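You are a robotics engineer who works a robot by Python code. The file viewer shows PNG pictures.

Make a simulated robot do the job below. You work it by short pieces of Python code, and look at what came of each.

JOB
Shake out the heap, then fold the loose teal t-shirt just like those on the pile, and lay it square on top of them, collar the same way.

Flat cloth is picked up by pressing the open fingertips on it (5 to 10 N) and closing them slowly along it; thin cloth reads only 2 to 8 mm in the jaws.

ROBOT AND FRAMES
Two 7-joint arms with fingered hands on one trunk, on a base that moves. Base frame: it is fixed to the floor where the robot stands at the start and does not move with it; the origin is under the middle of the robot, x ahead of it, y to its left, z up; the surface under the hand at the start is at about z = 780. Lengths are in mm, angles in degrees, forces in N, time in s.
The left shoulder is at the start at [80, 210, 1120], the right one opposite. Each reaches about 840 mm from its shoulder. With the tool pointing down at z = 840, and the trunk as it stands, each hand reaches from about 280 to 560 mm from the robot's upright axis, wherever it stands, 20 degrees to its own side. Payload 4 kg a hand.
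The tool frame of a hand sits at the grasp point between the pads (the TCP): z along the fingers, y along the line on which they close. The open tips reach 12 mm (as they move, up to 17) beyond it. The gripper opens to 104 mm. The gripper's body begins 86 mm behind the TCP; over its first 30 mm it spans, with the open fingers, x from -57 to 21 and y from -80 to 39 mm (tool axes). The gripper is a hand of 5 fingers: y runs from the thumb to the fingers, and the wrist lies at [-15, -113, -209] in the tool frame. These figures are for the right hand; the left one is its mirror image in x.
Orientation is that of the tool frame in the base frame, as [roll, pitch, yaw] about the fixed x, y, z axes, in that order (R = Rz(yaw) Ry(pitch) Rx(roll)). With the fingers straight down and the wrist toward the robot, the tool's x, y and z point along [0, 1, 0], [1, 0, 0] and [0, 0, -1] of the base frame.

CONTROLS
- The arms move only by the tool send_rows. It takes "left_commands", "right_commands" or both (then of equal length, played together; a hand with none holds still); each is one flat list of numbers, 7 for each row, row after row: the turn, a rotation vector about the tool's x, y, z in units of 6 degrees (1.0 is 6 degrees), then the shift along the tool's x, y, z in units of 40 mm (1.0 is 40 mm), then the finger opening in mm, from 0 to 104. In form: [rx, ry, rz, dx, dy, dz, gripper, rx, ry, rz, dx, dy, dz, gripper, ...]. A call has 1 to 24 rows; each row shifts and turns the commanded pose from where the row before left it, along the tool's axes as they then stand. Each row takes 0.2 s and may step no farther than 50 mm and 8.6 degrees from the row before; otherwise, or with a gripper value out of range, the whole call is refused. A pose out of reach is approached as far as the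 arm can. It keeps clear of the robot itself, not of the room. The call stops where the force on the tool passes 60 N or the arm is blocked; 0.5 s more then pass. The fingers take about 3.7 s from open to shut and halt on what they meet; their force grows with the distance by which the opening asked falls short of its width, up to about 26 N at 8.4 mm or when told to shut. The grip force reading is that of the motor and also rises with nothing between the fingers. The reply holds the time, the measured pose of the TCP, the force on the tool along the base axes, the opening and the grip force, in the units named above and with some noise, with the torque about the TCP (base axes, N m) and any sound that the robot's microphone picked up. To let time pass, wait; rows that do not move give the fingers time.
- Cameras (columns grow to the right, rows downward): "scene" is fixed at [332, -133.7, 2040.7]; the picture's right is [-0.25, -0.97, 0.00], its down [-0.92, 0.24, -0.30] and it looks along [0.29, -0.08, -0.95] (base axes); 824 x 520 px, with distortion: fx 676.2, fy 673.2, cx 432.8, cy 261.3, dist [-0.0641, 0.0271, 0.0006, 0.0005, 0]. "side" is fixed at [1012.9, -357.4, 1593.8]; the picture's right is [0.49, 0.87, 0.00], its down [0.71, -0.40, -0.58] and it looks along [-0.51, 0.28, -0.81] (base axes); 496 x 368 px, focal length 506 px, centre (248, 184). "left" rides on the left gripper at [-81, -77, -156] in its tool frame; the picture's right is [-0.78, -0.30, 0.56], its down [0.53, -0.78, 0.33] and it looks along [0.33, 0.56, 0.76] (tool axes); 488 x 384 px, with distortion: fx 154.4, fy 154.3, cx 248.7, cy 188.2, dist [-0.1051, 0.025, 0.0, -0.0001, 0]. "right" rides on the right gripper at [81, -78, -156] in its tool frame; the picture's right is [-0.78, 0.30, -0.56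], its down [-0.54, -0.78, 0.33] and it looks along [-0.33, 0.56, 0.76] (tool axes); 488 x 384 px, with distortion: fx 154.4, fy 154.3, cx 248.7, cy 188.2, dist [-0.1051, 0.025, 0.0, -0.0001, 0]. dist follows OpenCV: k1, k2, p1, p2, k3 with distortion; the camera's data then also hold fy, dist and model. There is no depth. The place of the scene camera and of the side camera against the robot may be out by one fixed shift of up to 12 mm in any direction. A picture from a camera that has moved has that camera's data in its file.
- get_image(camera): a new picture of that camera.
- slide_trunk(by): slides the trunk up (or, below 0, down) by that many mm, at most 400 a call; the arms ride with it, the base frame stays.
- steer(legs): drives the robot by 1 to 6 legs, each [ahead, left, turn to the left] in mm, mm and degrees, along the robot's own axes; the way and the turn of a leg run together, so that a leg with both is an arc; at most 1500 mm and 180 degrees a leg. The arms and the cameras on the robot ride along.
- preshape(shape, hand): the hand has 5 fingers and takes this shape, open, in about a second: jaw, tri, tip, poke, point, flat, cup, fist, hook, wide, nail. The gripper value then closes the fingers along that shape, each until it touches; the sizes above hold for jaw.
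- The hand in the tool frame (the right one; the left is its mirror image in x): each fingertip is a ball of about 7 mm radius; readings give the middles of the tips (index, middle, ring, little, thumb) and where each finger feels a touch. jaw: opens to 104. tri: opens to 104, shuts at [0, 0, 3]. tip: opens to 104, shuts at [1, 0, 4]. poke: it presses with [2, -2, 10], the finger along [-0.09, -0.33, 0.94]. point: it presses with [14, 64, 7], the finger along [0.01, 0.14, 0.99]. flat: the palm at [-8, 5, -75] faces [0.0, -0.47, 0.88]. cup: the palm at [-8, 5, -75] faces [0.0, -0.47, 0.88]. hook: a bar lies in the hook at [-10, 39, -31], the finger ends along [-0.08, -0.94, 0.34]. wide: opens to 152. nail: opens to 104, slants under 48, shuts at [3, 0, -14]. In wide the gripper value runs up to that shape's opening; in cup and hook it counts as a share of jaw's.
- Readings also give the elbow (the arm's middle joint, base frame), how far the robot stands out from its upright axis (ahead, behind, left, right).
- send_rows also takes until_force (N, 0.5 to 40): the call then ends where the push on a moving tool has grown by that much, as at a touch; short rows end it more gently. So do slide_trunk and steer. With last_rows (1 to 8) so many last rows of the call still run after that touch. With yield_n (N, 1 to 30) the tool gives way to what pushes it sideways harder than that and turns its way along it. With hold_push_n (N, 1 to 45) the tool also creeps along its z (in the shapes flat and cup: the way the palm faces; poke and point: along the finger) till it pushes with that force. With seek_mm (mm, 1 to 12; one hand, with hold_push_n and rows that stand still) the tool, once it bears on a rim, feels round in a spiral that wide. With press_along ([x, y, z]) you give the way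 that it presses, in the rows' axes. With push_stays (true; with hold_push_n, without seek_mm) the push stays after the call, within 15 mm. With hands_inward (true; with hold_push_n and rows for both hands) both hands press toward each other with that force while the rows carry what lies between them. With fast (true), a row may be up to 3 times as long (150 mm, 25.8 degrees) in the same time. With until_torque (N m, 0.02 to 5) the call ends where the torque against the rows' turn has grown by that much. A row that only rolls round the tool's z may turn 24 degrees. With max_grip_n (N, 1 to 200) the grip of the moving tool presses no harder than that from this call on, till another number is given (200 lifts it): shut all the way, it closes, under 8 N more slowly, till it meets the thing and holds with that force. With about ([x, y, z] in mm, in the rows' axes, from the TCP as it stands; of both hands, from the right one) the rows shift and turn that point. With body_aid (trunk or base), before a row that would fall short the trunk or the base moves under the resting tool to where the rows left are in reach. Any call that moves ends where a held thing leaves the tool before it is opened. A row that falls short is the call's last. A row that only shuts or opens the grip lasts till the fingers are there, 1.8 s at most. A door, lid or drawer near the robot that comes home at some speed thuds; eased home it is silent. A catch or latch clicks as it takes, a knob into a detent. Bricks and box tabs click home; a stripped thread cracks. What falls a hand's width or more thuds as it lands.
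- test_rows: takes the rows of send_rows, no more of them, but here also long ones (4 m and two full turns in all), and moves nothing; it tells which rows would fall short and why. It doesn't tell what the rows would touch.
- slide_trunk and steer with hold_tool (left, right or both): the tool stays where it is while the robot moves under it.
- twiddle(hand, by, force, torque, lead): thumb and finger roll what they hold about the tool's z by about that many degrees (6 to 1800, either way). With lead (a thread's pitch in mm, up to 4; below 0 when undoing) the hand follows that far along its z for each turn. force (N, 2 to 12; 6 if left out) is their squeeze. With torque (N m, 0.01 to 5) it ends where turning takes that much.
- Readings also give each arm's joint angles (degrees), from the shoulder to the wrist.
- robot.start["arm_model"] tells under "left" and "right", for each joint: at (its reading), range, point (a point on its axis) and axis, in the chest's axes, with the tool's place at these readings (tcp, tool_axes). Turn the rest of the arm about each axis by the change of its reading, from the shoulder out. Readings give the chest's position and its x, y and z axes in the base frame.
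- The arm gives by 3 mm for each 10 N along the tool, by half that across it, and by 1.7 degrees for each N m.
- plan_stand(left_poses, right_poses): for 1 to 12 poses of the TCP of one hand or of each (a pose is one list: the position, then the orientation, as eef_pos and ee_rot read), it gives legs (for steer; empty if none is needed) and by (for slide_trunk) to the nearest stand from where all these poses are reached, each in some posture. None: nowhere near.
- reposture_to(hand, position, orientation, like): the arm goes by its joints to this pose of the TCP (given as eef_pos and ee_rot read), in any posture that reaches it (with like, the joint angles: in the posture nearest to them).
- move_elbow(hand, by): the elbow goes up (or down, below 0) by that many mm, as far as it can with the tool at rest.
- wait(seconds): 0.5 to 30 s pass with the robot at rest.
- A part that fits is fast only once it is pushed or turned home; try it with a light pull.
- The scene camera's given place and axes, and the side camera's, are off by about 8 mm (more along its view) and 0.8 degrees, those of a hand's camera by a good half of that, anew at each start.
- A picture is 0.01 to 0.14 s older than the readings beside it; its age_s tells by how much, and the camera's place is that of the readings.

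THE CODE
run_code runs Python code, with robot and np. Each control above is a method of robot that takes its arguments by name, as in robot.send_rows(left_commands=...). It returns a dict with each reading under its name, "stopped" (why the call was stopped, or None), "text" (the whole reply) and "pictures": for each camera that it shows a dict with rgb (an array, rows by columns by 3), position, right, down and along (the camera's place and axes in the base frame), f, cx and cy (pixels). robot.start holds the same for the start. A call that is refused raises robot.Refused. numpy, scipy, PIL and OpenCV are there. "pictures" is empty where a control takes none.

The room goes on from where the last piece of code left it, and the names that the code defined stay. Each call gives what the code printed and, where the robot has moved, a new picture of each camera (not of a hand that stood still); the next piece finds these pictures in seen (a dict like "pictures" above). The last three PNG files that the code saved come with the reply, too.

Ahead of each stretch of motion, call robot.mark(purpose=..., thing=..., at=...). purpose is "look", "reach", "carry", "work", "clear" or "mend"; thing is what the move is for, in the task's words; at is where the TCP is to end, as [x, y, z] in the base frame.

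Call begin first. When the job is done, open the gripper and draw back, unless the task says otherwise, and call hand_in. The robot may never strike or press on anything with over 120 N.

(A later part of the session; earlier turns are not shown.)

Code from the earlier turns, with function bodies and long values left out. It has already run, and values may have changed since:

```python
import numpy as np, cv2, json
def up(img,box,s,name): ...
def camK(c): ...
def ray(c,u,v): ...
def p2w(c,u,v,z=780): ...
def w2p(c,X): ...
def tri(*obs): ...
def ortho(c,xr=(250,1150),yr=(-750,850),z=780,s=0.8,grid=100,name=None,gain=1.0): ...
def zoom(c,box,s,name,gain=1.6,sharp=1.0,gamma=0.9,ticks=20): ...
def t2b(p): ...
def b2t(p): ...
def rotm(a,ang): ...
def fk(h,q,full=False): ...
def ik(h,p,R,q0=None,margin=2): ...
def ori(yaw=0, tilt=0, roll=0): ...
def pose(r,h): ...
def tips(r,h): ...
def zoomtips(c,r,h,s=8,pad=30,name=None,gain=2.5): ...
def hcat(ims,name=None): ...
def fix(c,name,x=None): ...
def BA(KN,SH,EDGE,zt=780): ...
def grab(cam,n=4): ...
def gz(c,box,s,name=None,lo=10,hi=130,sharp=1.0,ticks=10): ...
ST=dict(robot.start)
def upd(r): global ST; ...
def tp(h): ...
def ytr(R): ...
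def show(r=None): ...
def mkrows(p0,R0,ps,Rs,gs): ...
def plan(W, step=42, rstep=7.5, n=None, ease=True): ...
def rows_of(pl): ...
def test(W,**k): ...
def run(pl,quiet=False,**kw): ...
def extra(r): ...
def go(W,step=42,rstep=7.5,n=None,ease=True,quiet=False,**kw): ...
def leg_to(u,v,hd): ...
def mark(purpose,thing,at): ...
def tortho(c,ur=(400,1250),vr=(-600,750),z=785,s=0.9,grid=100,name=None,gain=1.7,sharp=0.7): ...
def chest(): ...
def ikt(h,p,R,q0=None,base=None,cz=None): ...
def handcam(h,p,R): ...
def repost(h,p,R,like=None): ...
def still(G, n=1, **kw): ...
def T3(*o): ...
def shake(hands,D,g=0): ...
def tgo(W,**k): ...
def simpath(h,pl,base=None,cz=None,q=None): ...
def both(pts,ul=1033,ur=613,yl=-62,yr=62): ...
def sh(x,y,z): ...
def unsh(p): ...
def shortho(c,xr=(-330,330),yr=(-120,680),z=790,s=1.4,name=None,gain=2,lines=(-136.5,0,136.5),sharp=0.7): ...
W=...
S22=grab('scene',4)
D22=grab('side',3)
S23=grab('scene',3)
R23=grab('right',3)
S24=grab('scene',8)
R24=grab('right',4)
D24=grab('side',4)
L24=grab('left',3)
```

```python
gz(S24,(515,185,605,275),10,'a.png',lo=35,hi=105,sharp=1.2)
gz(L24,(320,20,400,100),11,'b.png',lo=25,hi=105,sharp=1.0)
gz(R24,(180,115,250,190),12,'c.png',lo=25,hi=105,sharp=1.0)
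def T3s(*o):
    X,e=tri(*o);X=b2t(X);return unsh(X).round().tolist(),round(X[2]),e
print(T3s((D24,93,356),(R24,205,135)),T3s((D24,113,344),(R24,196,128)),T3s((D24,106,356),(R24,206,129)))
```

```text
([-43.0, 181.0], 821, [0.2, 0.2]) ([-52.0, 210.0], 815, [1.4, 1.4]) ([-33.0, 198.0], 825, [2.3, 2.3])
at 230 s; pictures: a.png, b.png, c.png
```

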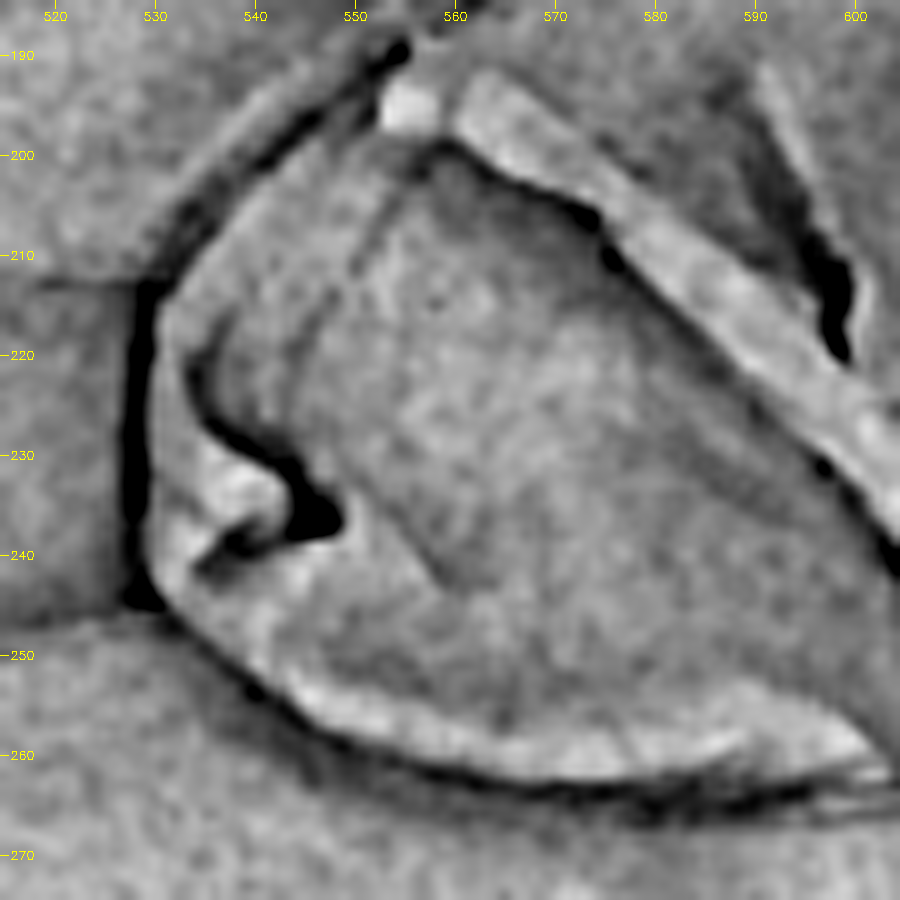

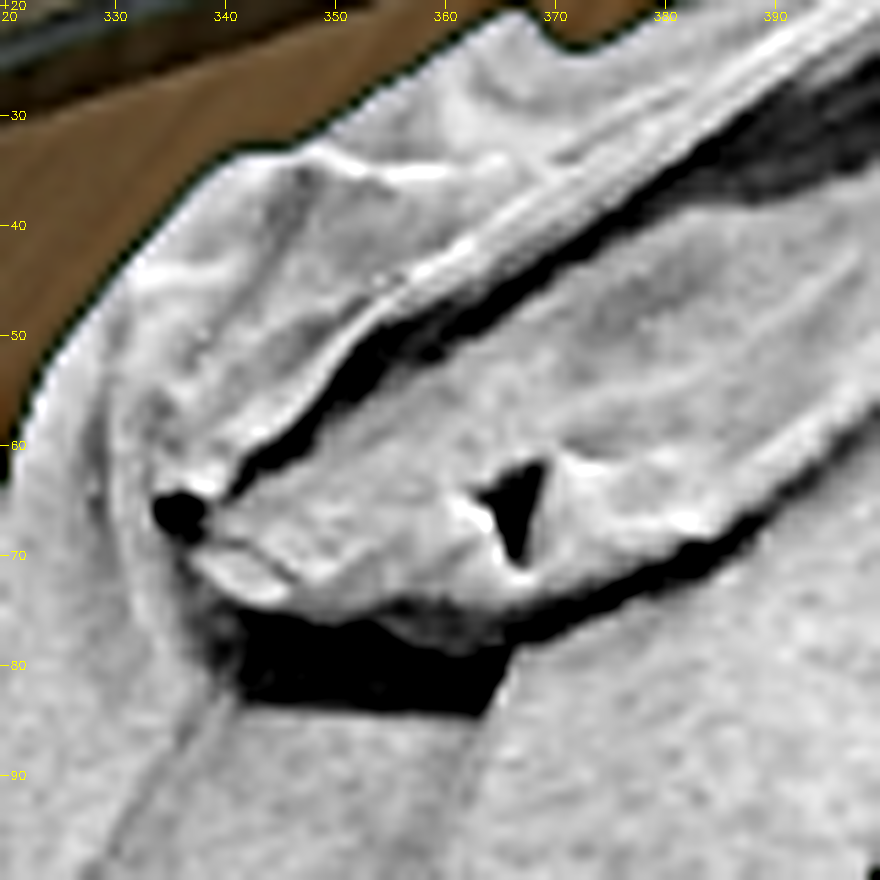

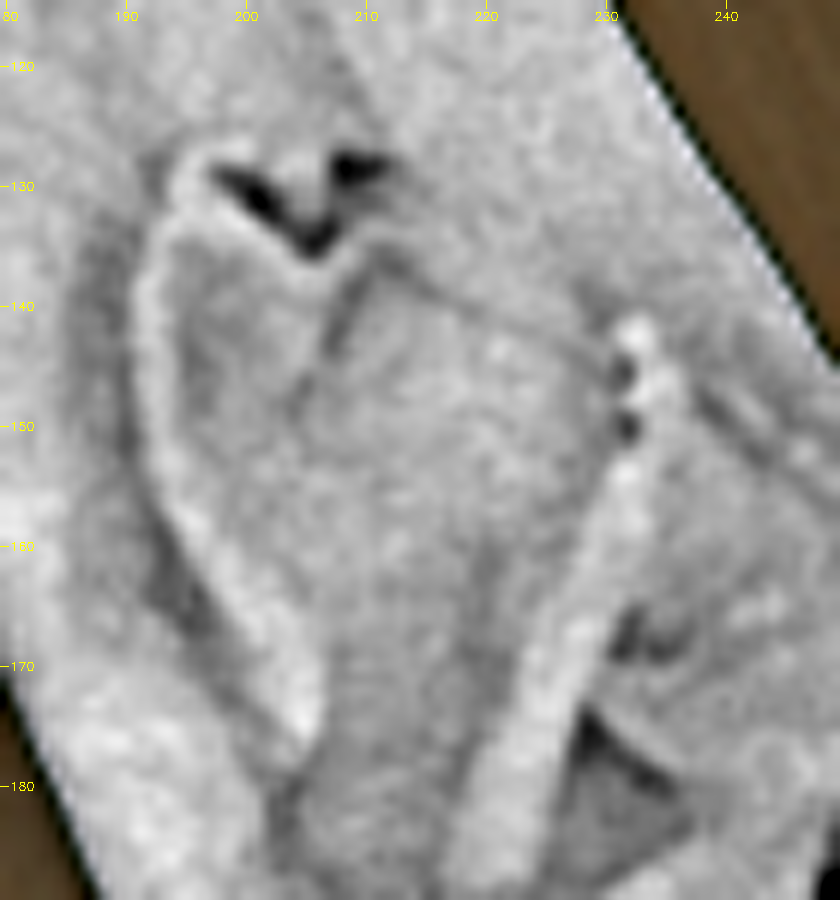

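```python
def chk(base,cz,L,R):
    ql=[20,80,-60,60,70,-70,0];qr=[20,70,-50,100,70,-80,0]
    for (pl_,ol),(pr_,or_) in zip(L,R):
        a=ikt('left',pl_,ori(*ol),ql,base,cz);ql=a[0];b=ikt('right',pr_,ori(*or_),qr,base,cz);qr=b[0]
        print(np.round(pl_),'L',a[0].astype(int).tolist(),a[1],'| R',b[0].astype(int).tolist(),b[1],b[2])
seq1=[(-22,793,0),(140,950,8),(298,1100,16)];seq2=[(298,1100,16),(460,950,8),(622,805,0)]
for base,cz,seq in [((305,-200,-25),1180,seq1),((290,110,-25),1180,seq2)]:
    print(base);chk(base,cz,[(sh(108,y,z),(-75,t)) for y,z,t in seq],[(sh(-112,y,z),(75,t)) for y,z,t in seq])
print(ikt('left',sh(-32,198,808),ori(-45,0),[20,80,-60,60,70,-70,0],(305,-200,-25),1180))
```

```text
(305, -200, -25)
[ 960. -429.  793.] L [5, 66, -56, 22, 78, -51, -48] 0.0 | R [22, 50, -60, 61, 77, -80, -75] 0.0 [ 428. -596.  980.]
[ 941. -269.  950.] L [38, 58, -44, 71, 69, -79, -39] 0.0 | R [11, 56, -56, 85, 80, -81, -41] 0.0 [ 474. -577. 1004.]
[ 923. -112. 1100.] L [54, 67, -27, 76, 84, -101, -41] 0.0 | R [-11, 74, -49, 85, 81, -76, -16] 0.0 [ 559. -507. 1084.]
(290, 110, -25)
[ 923. -112. 1100.] L [22, 81, -51, 59, 80, -68, -23] 0.0 | R [26, 74, -45, 74, 106, -97, -50] 0.0 [ 441. -342. 1087.]
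[905.  49. 950.] L [46, 60, -57, 78, 76, -74, -34] 0.0 | R [14, 56, -61, 91, 81, -79, -37] 0.0 [ 450. -281. 1008.]
[886. 210. 805.] L [66, 44, -60, 74, 69, -79, -60] 0.0 | R [-13, 49, -71, 74, 61, -60, -25] 0.0 [ 487. -177.  981.]
(array([ 73.,  21., -81., 108.,  25., -73.,  -5.]), np.float64(0.0), array([521.,  48., 898.]))
at 230 s; pictures: none, as the robot has not moved
```

```python
mark('reach','curled cuff of the near sleeve',sh(-34,198,809))
r=upd(robot.steer(legs=[leg_to(300,-200,-25)]))
r=upd(robot.slide_trunk(by=45));show(r)
r=tgo({'left':[(sh(-34,198,865),ori(-65,0),30)],'right':[([700,-540,920],ori(70,0),46)]},step=30,rstep=6.5)
L25=grab('left',4)
gz(L25,(210,170,320,290),8,'a.png',lo=25,hi=105,sharp=1.0)
print(w2p(L25,t2b([sh(-43,181,821),sh(-52,210,815),sh(-33,198,825),sh(-34,198,809)])))
```

```text
l [ 922.3 -167.5 1004.7] ytr [-56.3   4.8   0. ] g 41.3 gf 0.1 F [-0.8  0.3 -1.8] q [56, 61, -46, 90, 66, -87, -18]
r [ 573.8 -740.   995.5] ytr [8.4 4.8 0.1] g 39.9 gf 0.1 F [-0.2 -1.9 -3.3] q [82, 74, -69, 93, 94, -74, -28]
t 234.0 base [ 301.5 -201. ] -25.9 chest z 1174.0
10 rows
l [ 793.  -227.2  865.5] ytr [-65.1   0.1   0.3] g 30.1 gf 0.1 F [-0.7  2.2 -2.7] q [64, 33, -66, 109, 47, -84, -20]
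r [ 699.6 -539.4  920.5] ytr [70.   0.1  0.2] g 44.1 gf 0.0 F [-2.  -0.1 -0.2] q [40, 72, -75, 74, 102, -83, -65]
t 236.6 base [ 301.5 -201. ] -25.9 chest z 1174.2
  | left joints allow a turn about the tool's z of: [180.0, -90.0]
  | right joints allow a turn about the tool's z of: [220.0, -110.0]
[[269.9 207.6]
 [279.4 227.4]
 [263.3 219.8]
 [269.  221.5]]
at 237 s; pictures: scene, right, left, side, a.png
```

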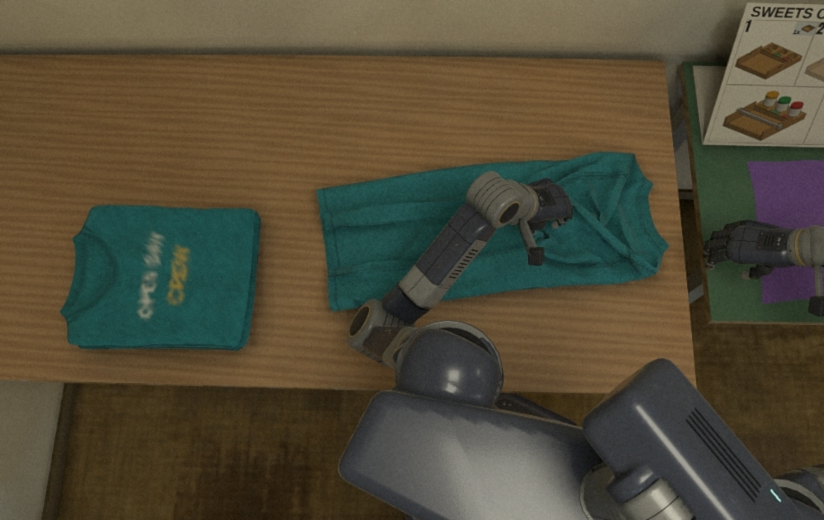

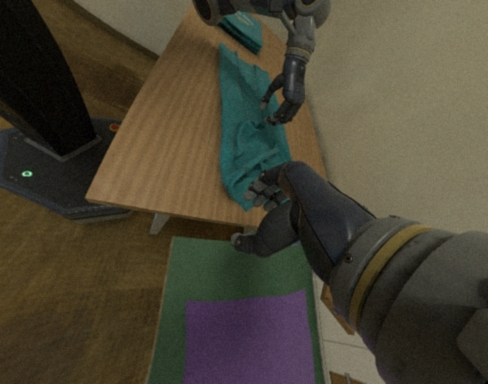

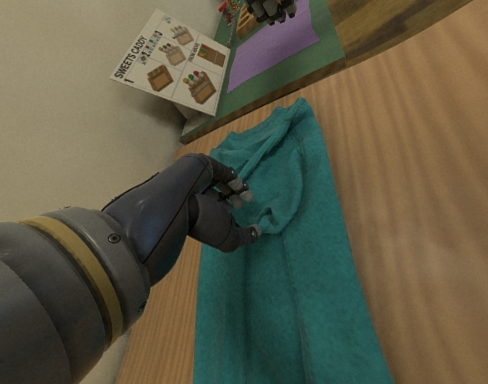

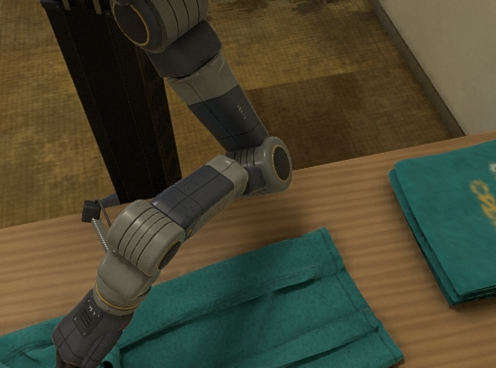

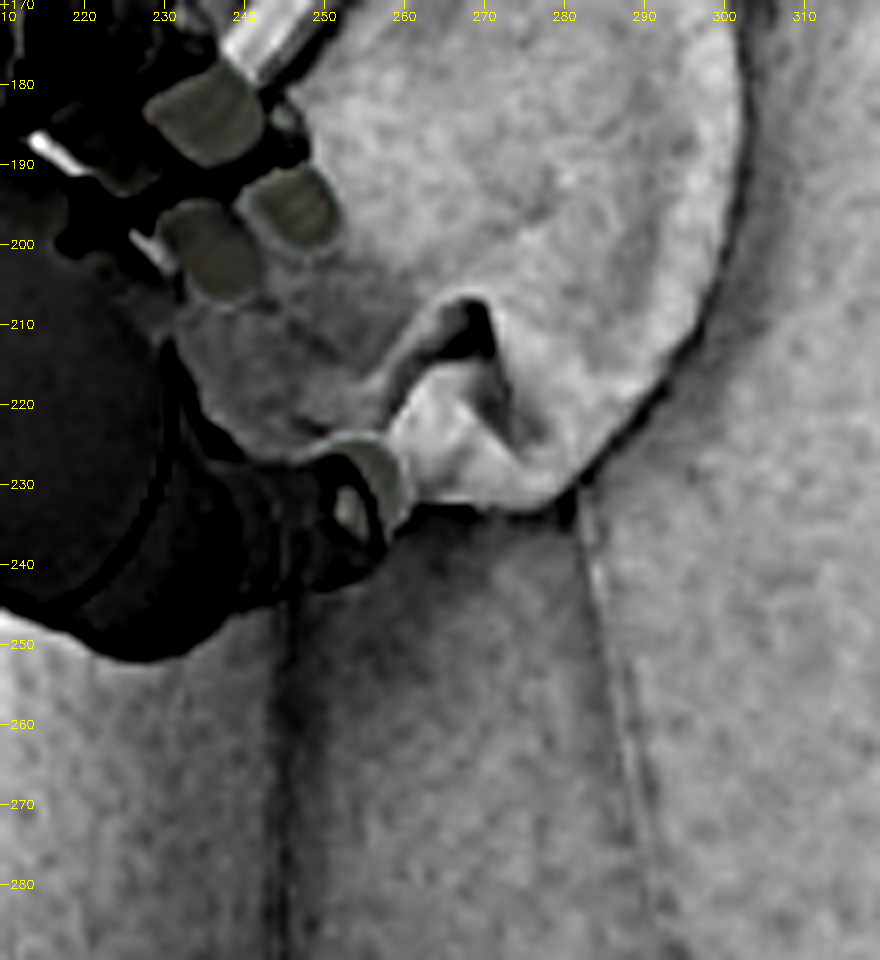

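```python
r=go({'left':[(sh(-38,198,822),ori(-65,0),30),(sh(-38,198,807),ori(-65,0),30)]},step=14,quiet=True)
r=still({'left':[23,16,8,0,0]})
if ST['left_grip_width']>0.8:
    mark('work','t-shirt: smooth the near sleeve',sh(-12,240,806))
    r=go({'left':[(sh(-28,215,814),ori(-65,0),0),(sh(-12,240,806),ori(-65,0),0)]},step=10)
L26=grab('left',3);R26=grab('right',3)
gz(L26,(190,120,330,290),6,'a.png',lo=25,hi=105,sharp=1.0)
gz(R26,(200,90,310,220),8,'b.png',lo=25,hi=105,sharp=1.0);
```

```text
l [ 789.1 -227.4  807.7] ytr [-65.1  -0.1   0. ] g 5.6 gf 25.6 F [ 1.5  1.4 -1.9] q [70, 24, -73, 104, 42, -77, -28]
r [ 699.6 -539.5  920.6] ytr [70.   0.2 -0.1] g 44.1 gf 0.0 F [-2.1  0.6  0.8] q [40, 72, -75, 75, 102, -83, -65]
t 239.6 base [ 301.5 -201. ] -25.9 chest z 1173.6
  | left_mean force: [1.83, 1.31, -1.53]
  | right_mean force: [-1.43, 1.55, 1.07]
  | left joints allow a turn about the tool's z of: [180.0, -110.0]
6 rows
l [ 810.6 -183.2  805.4] ytr [-65.1  -0.   -0.1] g 0.7 gf 26.7 F [ 0.2  0.6 -4.1] q [75, 26, -70, 101, 48, -79, -36]
r [ 699.7 -539.4  920.6] ytr [70.   0.2 -0.1] g 44.1 gf 0.0 F [-2.4  0.9  0.4] q [40, 72, -75, 75, 102, -83, -65]
t 241.3 base [ 301.5 -201. ] -25.9 chest z 1173.6
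  | left joints allow a turn about the tool's z of: [170.0, -110.0]
at 241 s; pictures: scene, left, side, a.png, b.png
```

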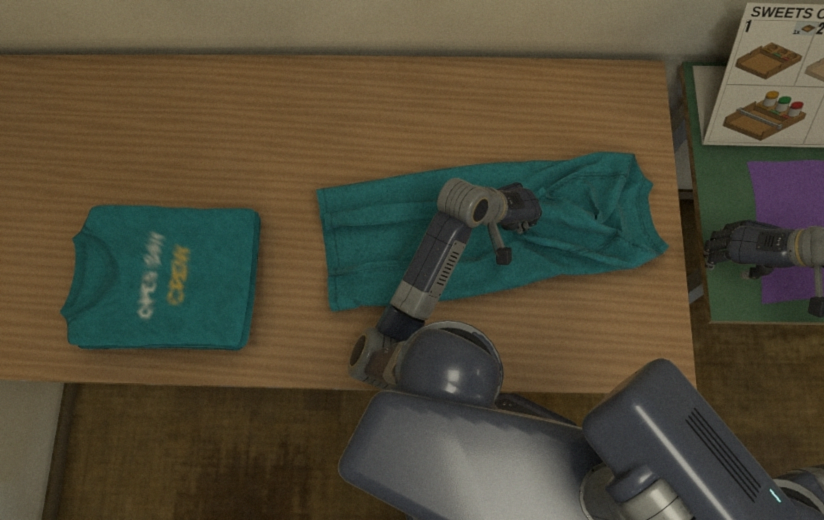

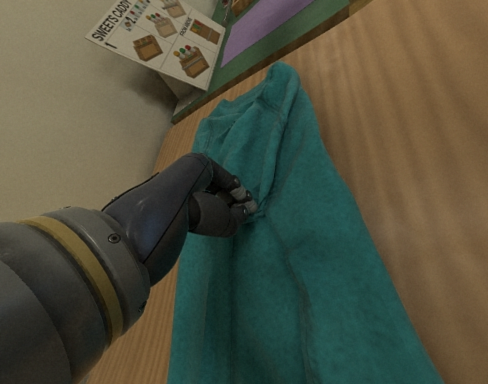

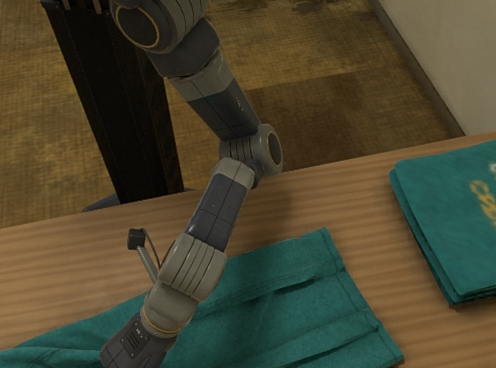

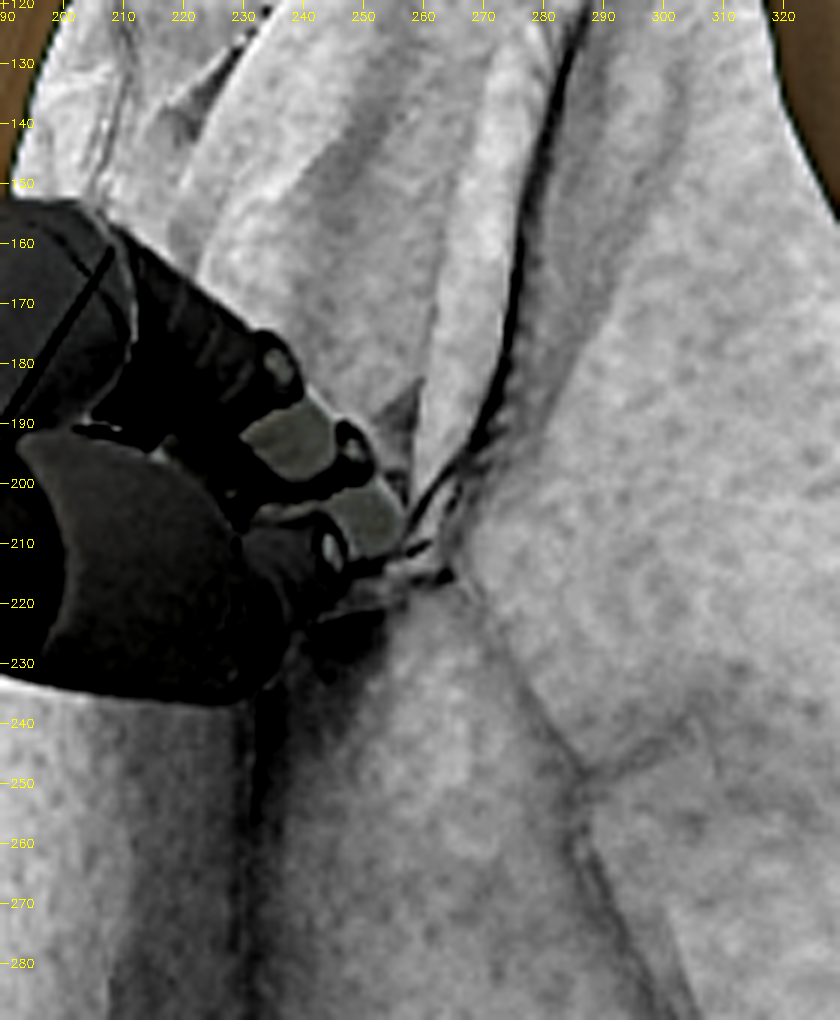

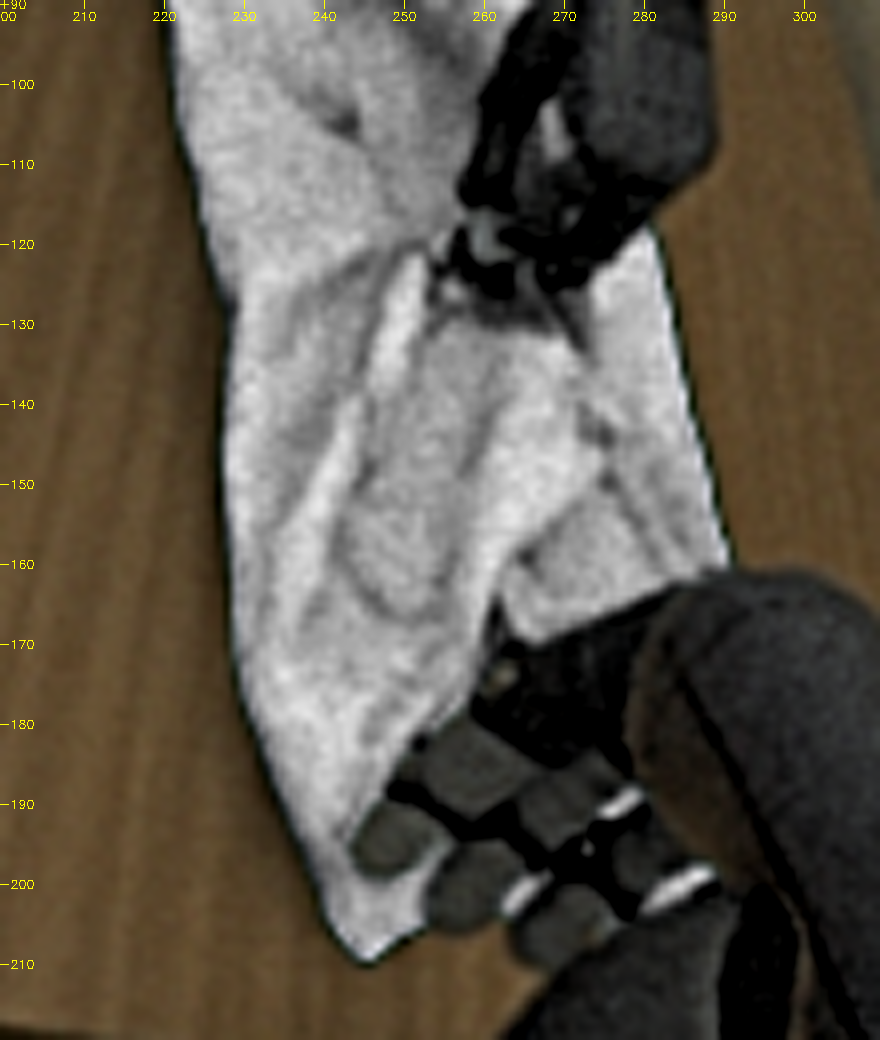

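```python
S26=grab('scene',5)
shortho(S26,name='a.png',z=793,xr=(-200,200),s=1.6);
shortho(L26,name='b.png',z=793,xr=(-200,200),yr=(-100,400),s=2);
```

```text
at 241 s; pictures: a.png, b.png
```

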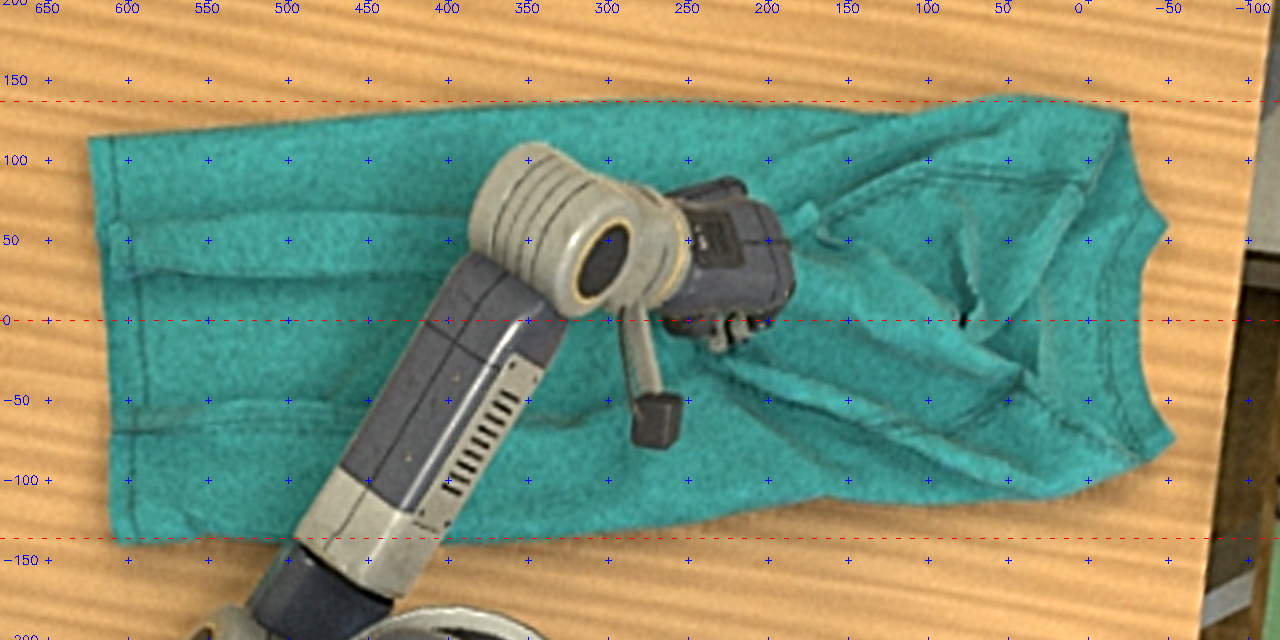

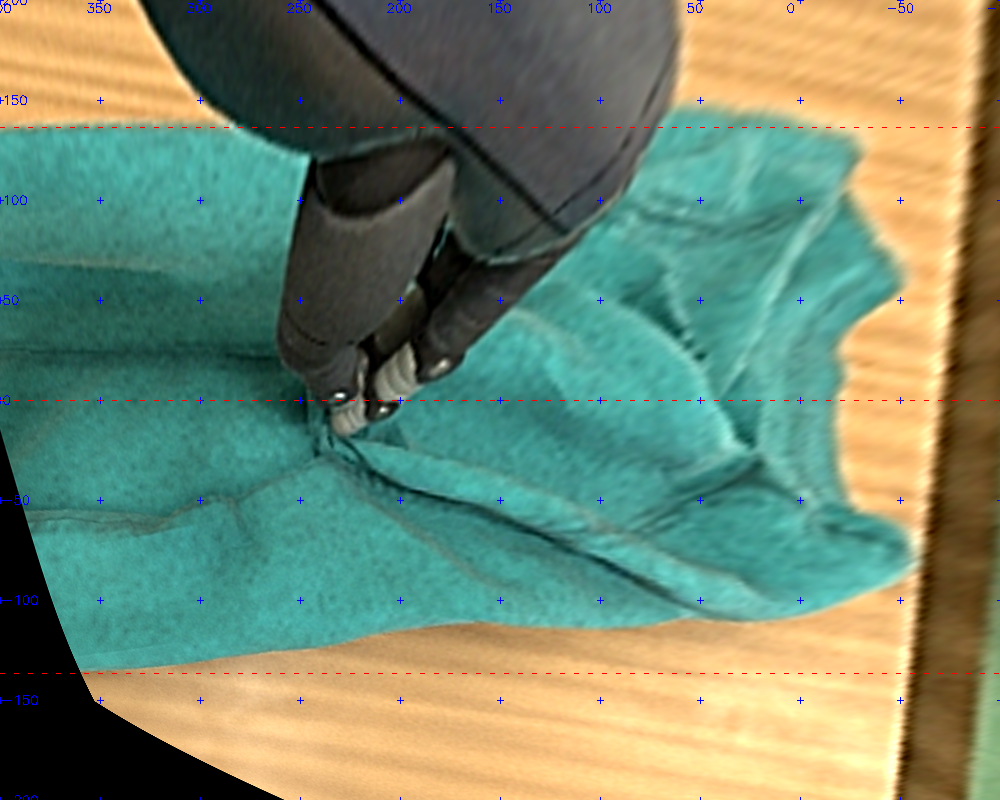

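```python
mark('mend','near fold of the t-shirt',sh(-44,212,804))
r=go({'left':[(sh(-28,228,824),ori(-65,0),0),(sh(-50,208,820),ori(-65,0),0),(sh(-47,208,804),ori(-65,0),0)]},step=10)
S27=grab('scene',5);L27=grab('left',3)
shortho(S27,name='a.png',z=793,xr=(-200,200),s=1.6);
shortho(L27,name='b.png',z=793,xr=(-200,200),yr=(-100,400),s=2);
```

```text
10 rows
l [ 779.8 -219.   803.9] ytr [-65.1  -0.    0. ] g 0.7 gf 26.2 F [-1.9  1.3 -1.7] q [76, 21, -76, 106, 41, -78, -31]
r [ 699.6 -539.5  920.6] ytr [70.   0.2 -0.1] g 44.1 gf 0.1 F [-1.8  0.4  0.1] q [40, 72, -75, 75, 102, -83, -65]
t 243.7 base [ 301.5 -201. ] -25.9 chest z 1174.5
  | left joints allow a turn about the tool's z of: [180.0, -120.0]
at 244 s; pictures: scene, left, side, a.png, b.png
```

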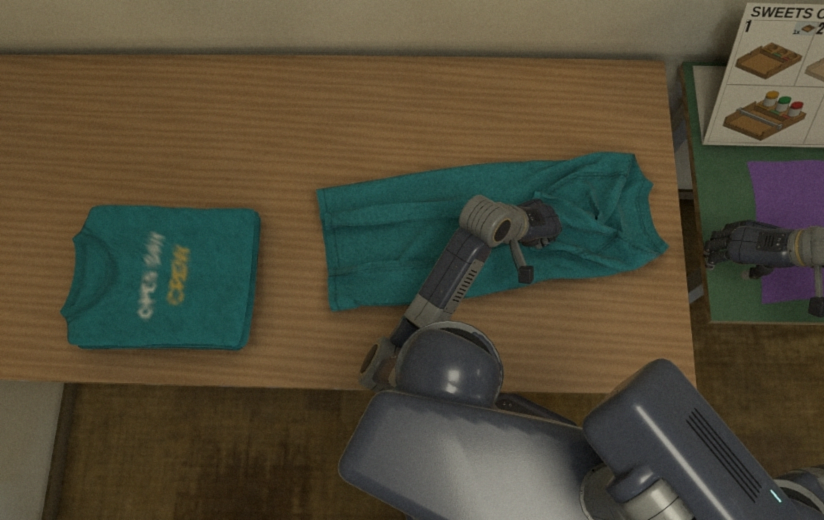

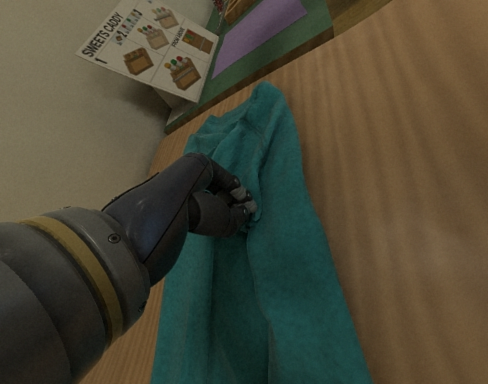

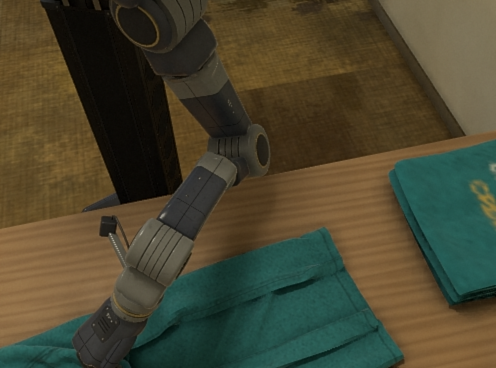

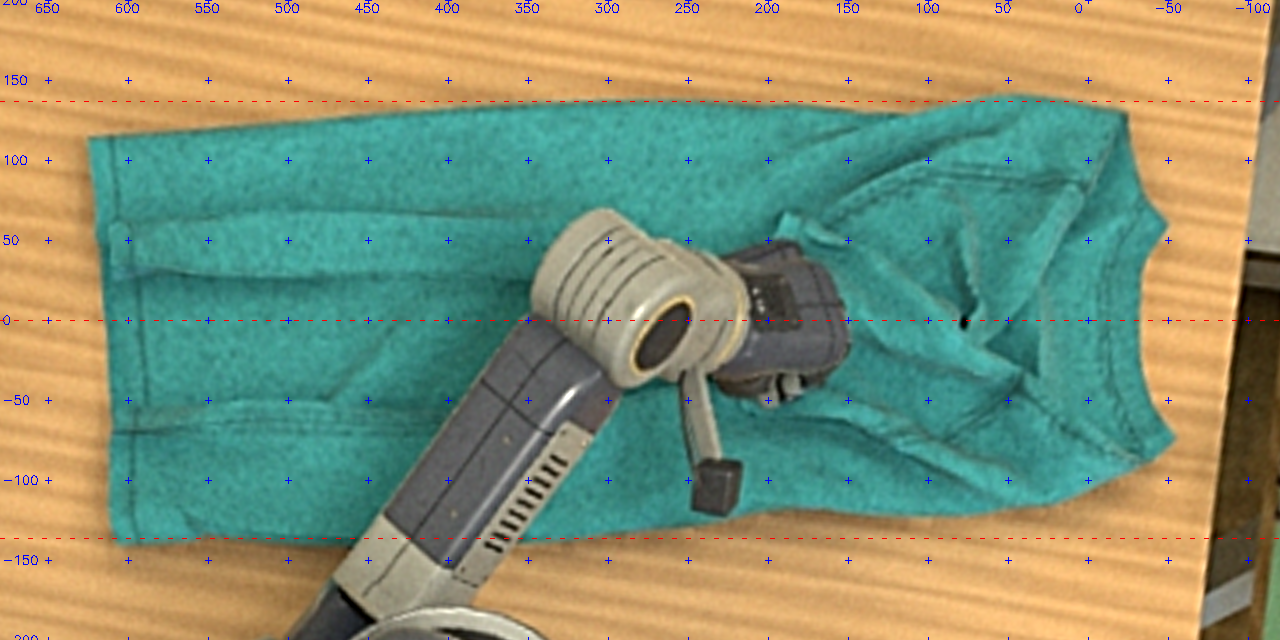

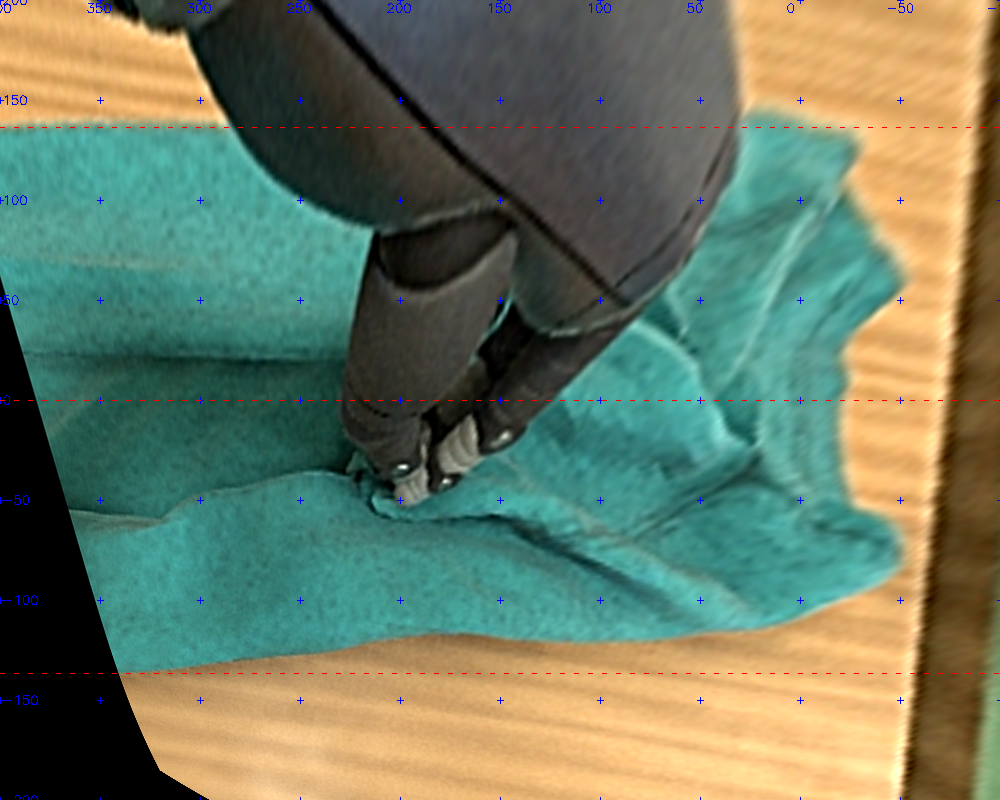

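```python
mark('mend','near sleeve of the t-shirt: redo its fold',sh(50,172,808))
still({'left':[20]})
r=go({'left':[(sh(-42,208,835),ori(-62,0),28),(sh(48,185,865),ori(-50,0),28)]},step=24)
S28=grab('scene',6);L28=grab('left',5);R28=grab('right',4)
shortho(L28,name='a.png',z=800,xr=(-160,160),yr=(-80,320),s=3,gain=2.3);
gz(L28,(200,130,340,290),7,'b.png',lo=25,hi=105,sharp=1.0)
gz(R28,(210,100,310,200),10,'c.png',lo=25,hi=105,sharp=1.0);
```

```text
l [ 779.7 -218.9  803.8] ytr [-65.1  -0.    0. ] g 21.3 gf 0.1 F [-0.4  2.3 -1.7] q [76, 21, -76, 106, 41, -78, -31]
r [ 699.6 -539.5  920.6] ytr [70.   0.2 -0.1] g 44.1 gf 0.0 F [-1.   1.2 -0.3] q [40, 72, -75, 75, 102, -83, -65]
t 245.0 base [ 301.5 -201. ] -25.9 chest z 1174.4
  | left_mean force: [-0.58, 2.27, -1.94]
  | right_mean force: [-1.26, 1.71, -0.15]
  | left joints allow a turn about the tool's z of: [180.0, -120.0]
8 rows
l [ 877.  -229.7  865.5] ytr [-49.7  -0.   -0.2] g 27.6 gf 0.1 F [ 0.4  0.9 -2.4] q [53, 41, -60, 96, 43, -77, -7]
r [ 699.7 -539.4  920.7] ytr [70.   0.2 -0.1] g 44.1 gf 0.1 F [-1.1  1.3 -0.3] q [41, 72, -75, 75, 102, -83, -65]
t 247.1 base [ 301.5 -201. ] -25.9 chest z 1174.2
  | left joints allow a turn about the tool's z of: [160.0, -90.0]
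at 247 s; pictures: scene, left, side, a.png, b.png, c.png
```

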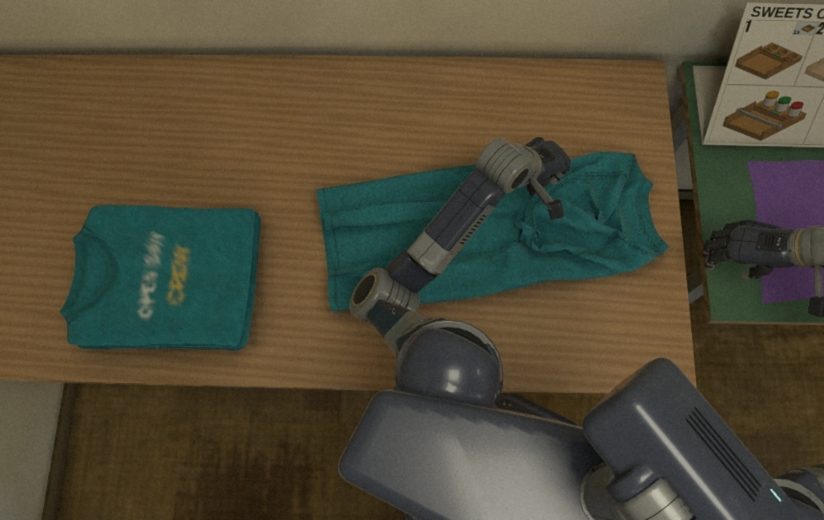

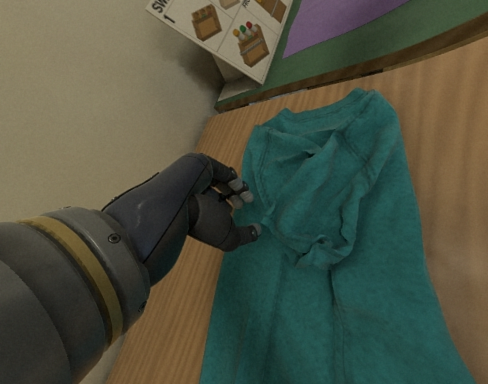

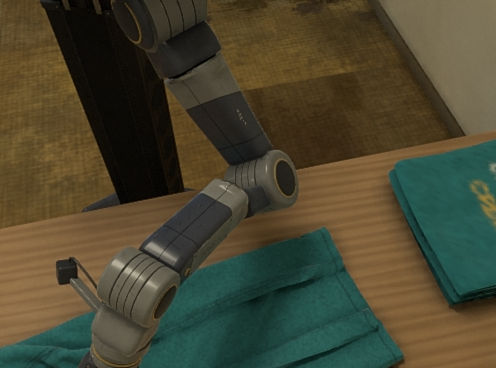

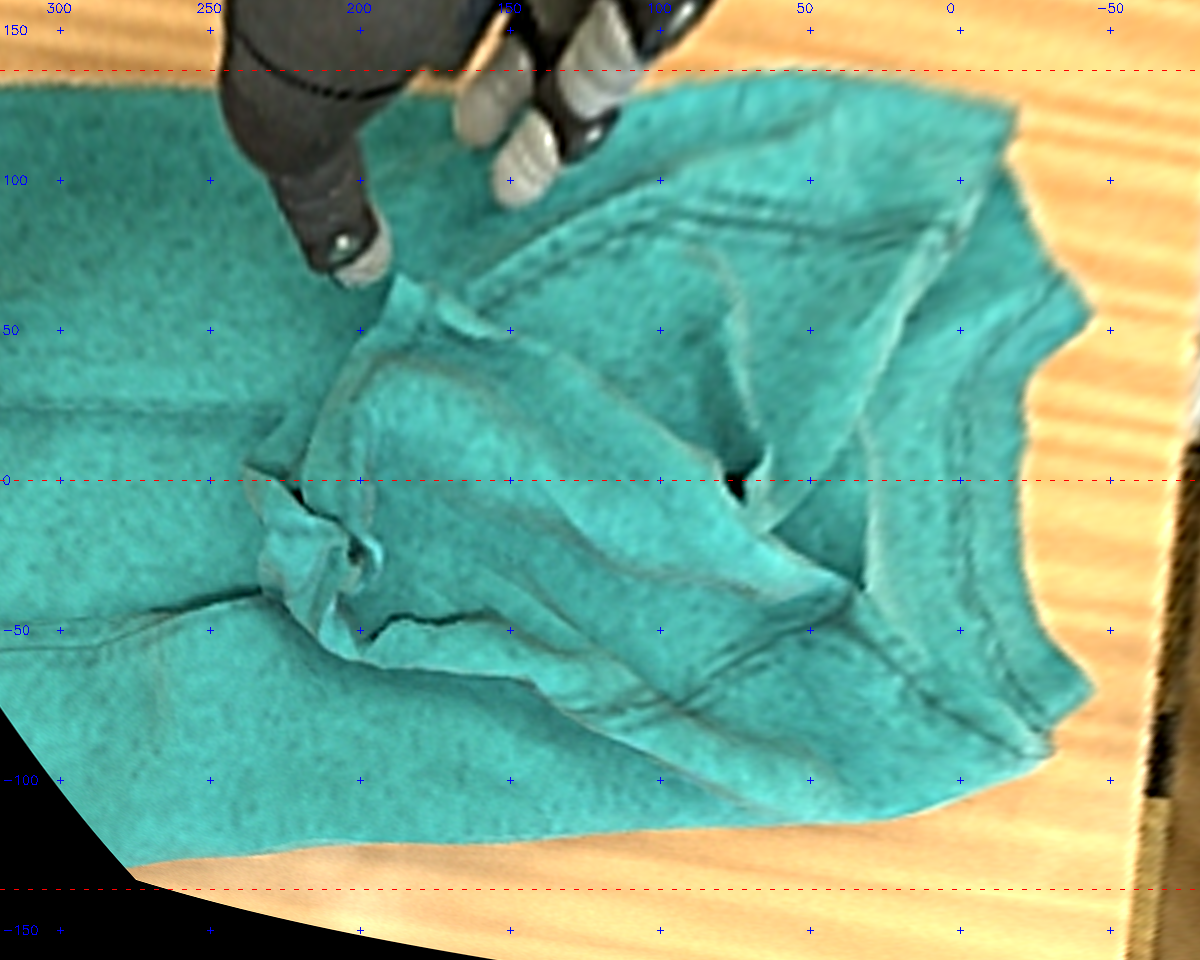

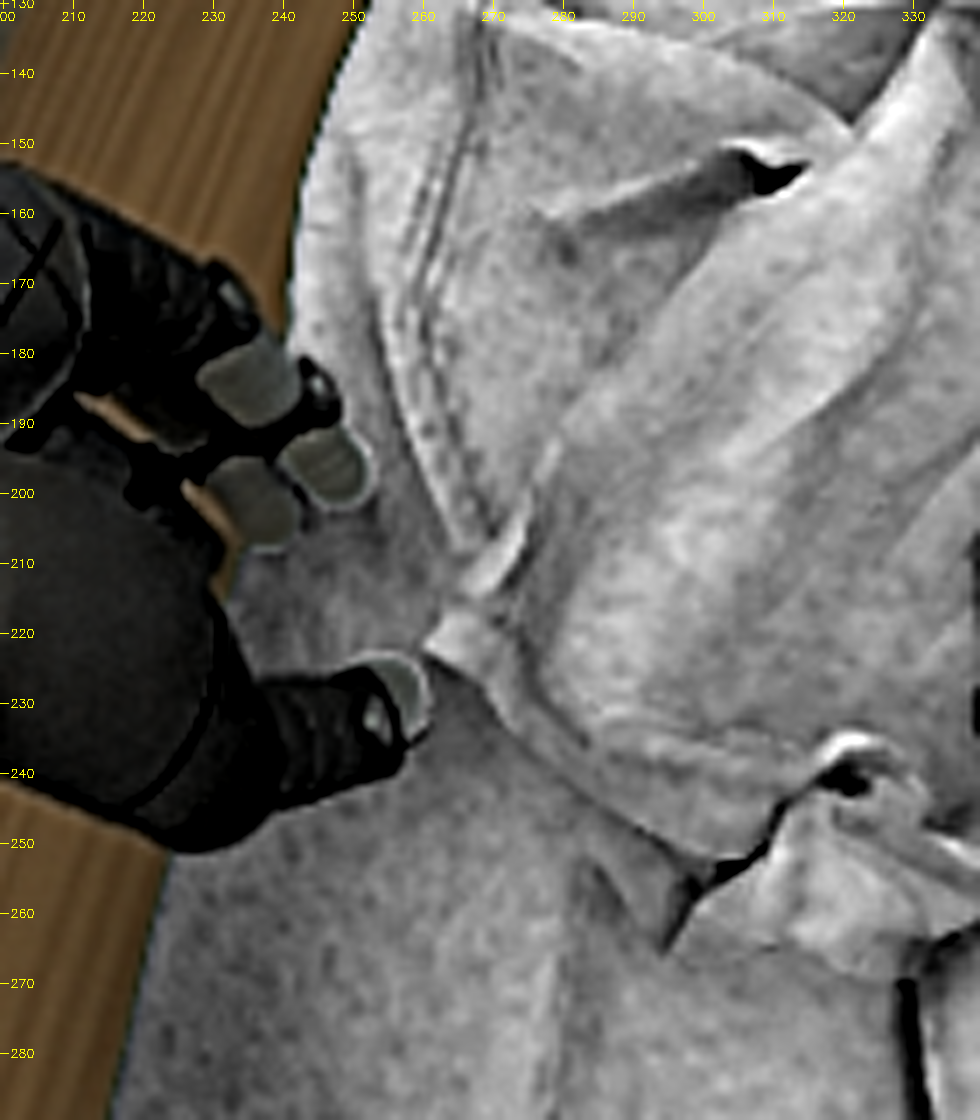

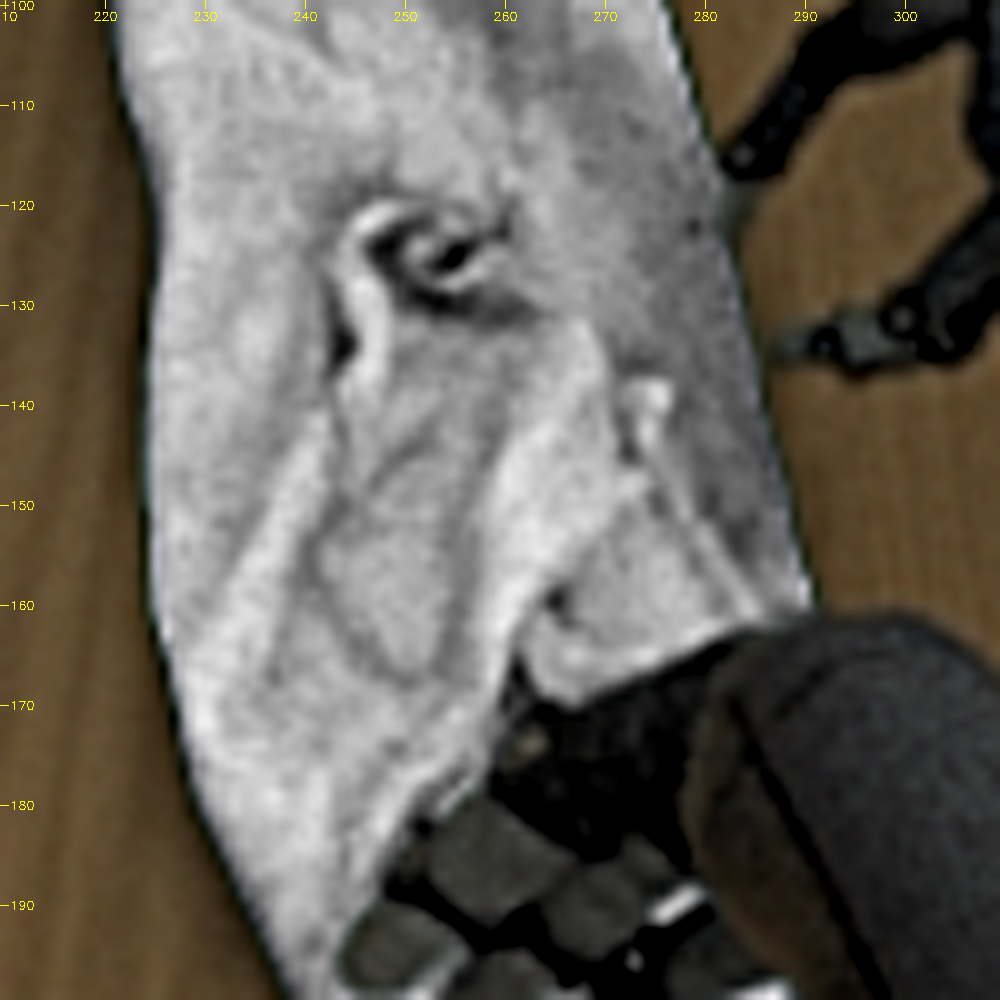

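```python
print('corner',T3s((L28,261,221),(R28,276,138)))
print('ridge',T3s((L28,283,229),(R28,267,132)))
print('tab',T3s((L28,275,200),(R28,274,148)))
print('lump',T3s((L28,320,235),(R28,254,128)))
print('far armhole',T3s((L28,262,196),(R28,279,151)))
print('far cuff hole',T3s((L28,309,155),(R28,265,160)))
```

```text
corner ([61.0, 187.0], 806, [2.6, 2.6])
ridge ([23.0, 195.0], 807, [3.1, 3.1])
tab ([49.0, 149.0], 797, [0.5, 0.5])
lump ([-25.0, 195.0], 801, [2.3, 2.3])
far armhole ([72.0, 145.0], 798, [2.4, 2.4])
far cuff hole ([-5.0, 82.0], 809, [3.7, 3.7])
at 247 s; pictures: none, as the robot has not moved
```

```python
r=go({'left':[(sh(44,186,818),ori(-50,0),34),(sh(44,186,802),ori(-50,0),34)]},step=14,quiet=True)
r=still({'left':[27,20,13,6,0,0]})
r=go({'left':[(sh(36,180,830),ori(-50,0),0),(sh(18,170,862),ori(-50,0),0)]},step=16)
L29=grab('left',3);R29=grab('right',3)
gz(L29,(200,130,360,290),6,'b.png',lo=25,hi=105,sharp=1.0)
gz(R29,(210,90,320,200),9,'c.png',lo=25,hi=105,sharp=1.0);
```

```text
l [ 872.1 -230.6  801.7] ytr [-49.7  -0.   -0.1] g 8.4 gf 25.7 F [ 0.8  0.9 -2.4] q [57, 33, -64, 91, 38, -68, -12]
r [ 699.6 -539.4  920.6] ytr [70.   0.2 -0.1] g 44.1 gf 0.1 F [-2.8  0.2 -0.5] q [40, 72, -75, 75, 102, -83, -65]
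t 250.4 base [ 301.5 -201. ] -25.9 chest z 1174.4
  | left_mean force: [0.77, 1.15, -2.22]
  | right_mean force: [-2.33, 1.29, -0.35]
  | left joints allow a turn about the tool's z of: [160.0, -110.0]
5 rows
l [ 848.4 -249.3  862.3] ytr [-50.1  -0.   -0.1] g 3.8 gf 26.4 F [ 0.8  0.2 -2.9] q [53, 37, -62, 101, 38, -78, -3]
r [ 699.7 -539.5  920.6] ytr [70.   0.2 -0.1] g 44.1 gf 0.1 F [-2.1 -0.3  0.3] q [40, 72, -75, 75, 102, -83, -65]
t 252.0 base [ 301.5 -201. ] -25.9 chest z 1174.4
  | left joints allow a turn about the tool's z of: [170.0, -80.0]
at 252 s; pictures: scene, left, side, b.png, c.png
```

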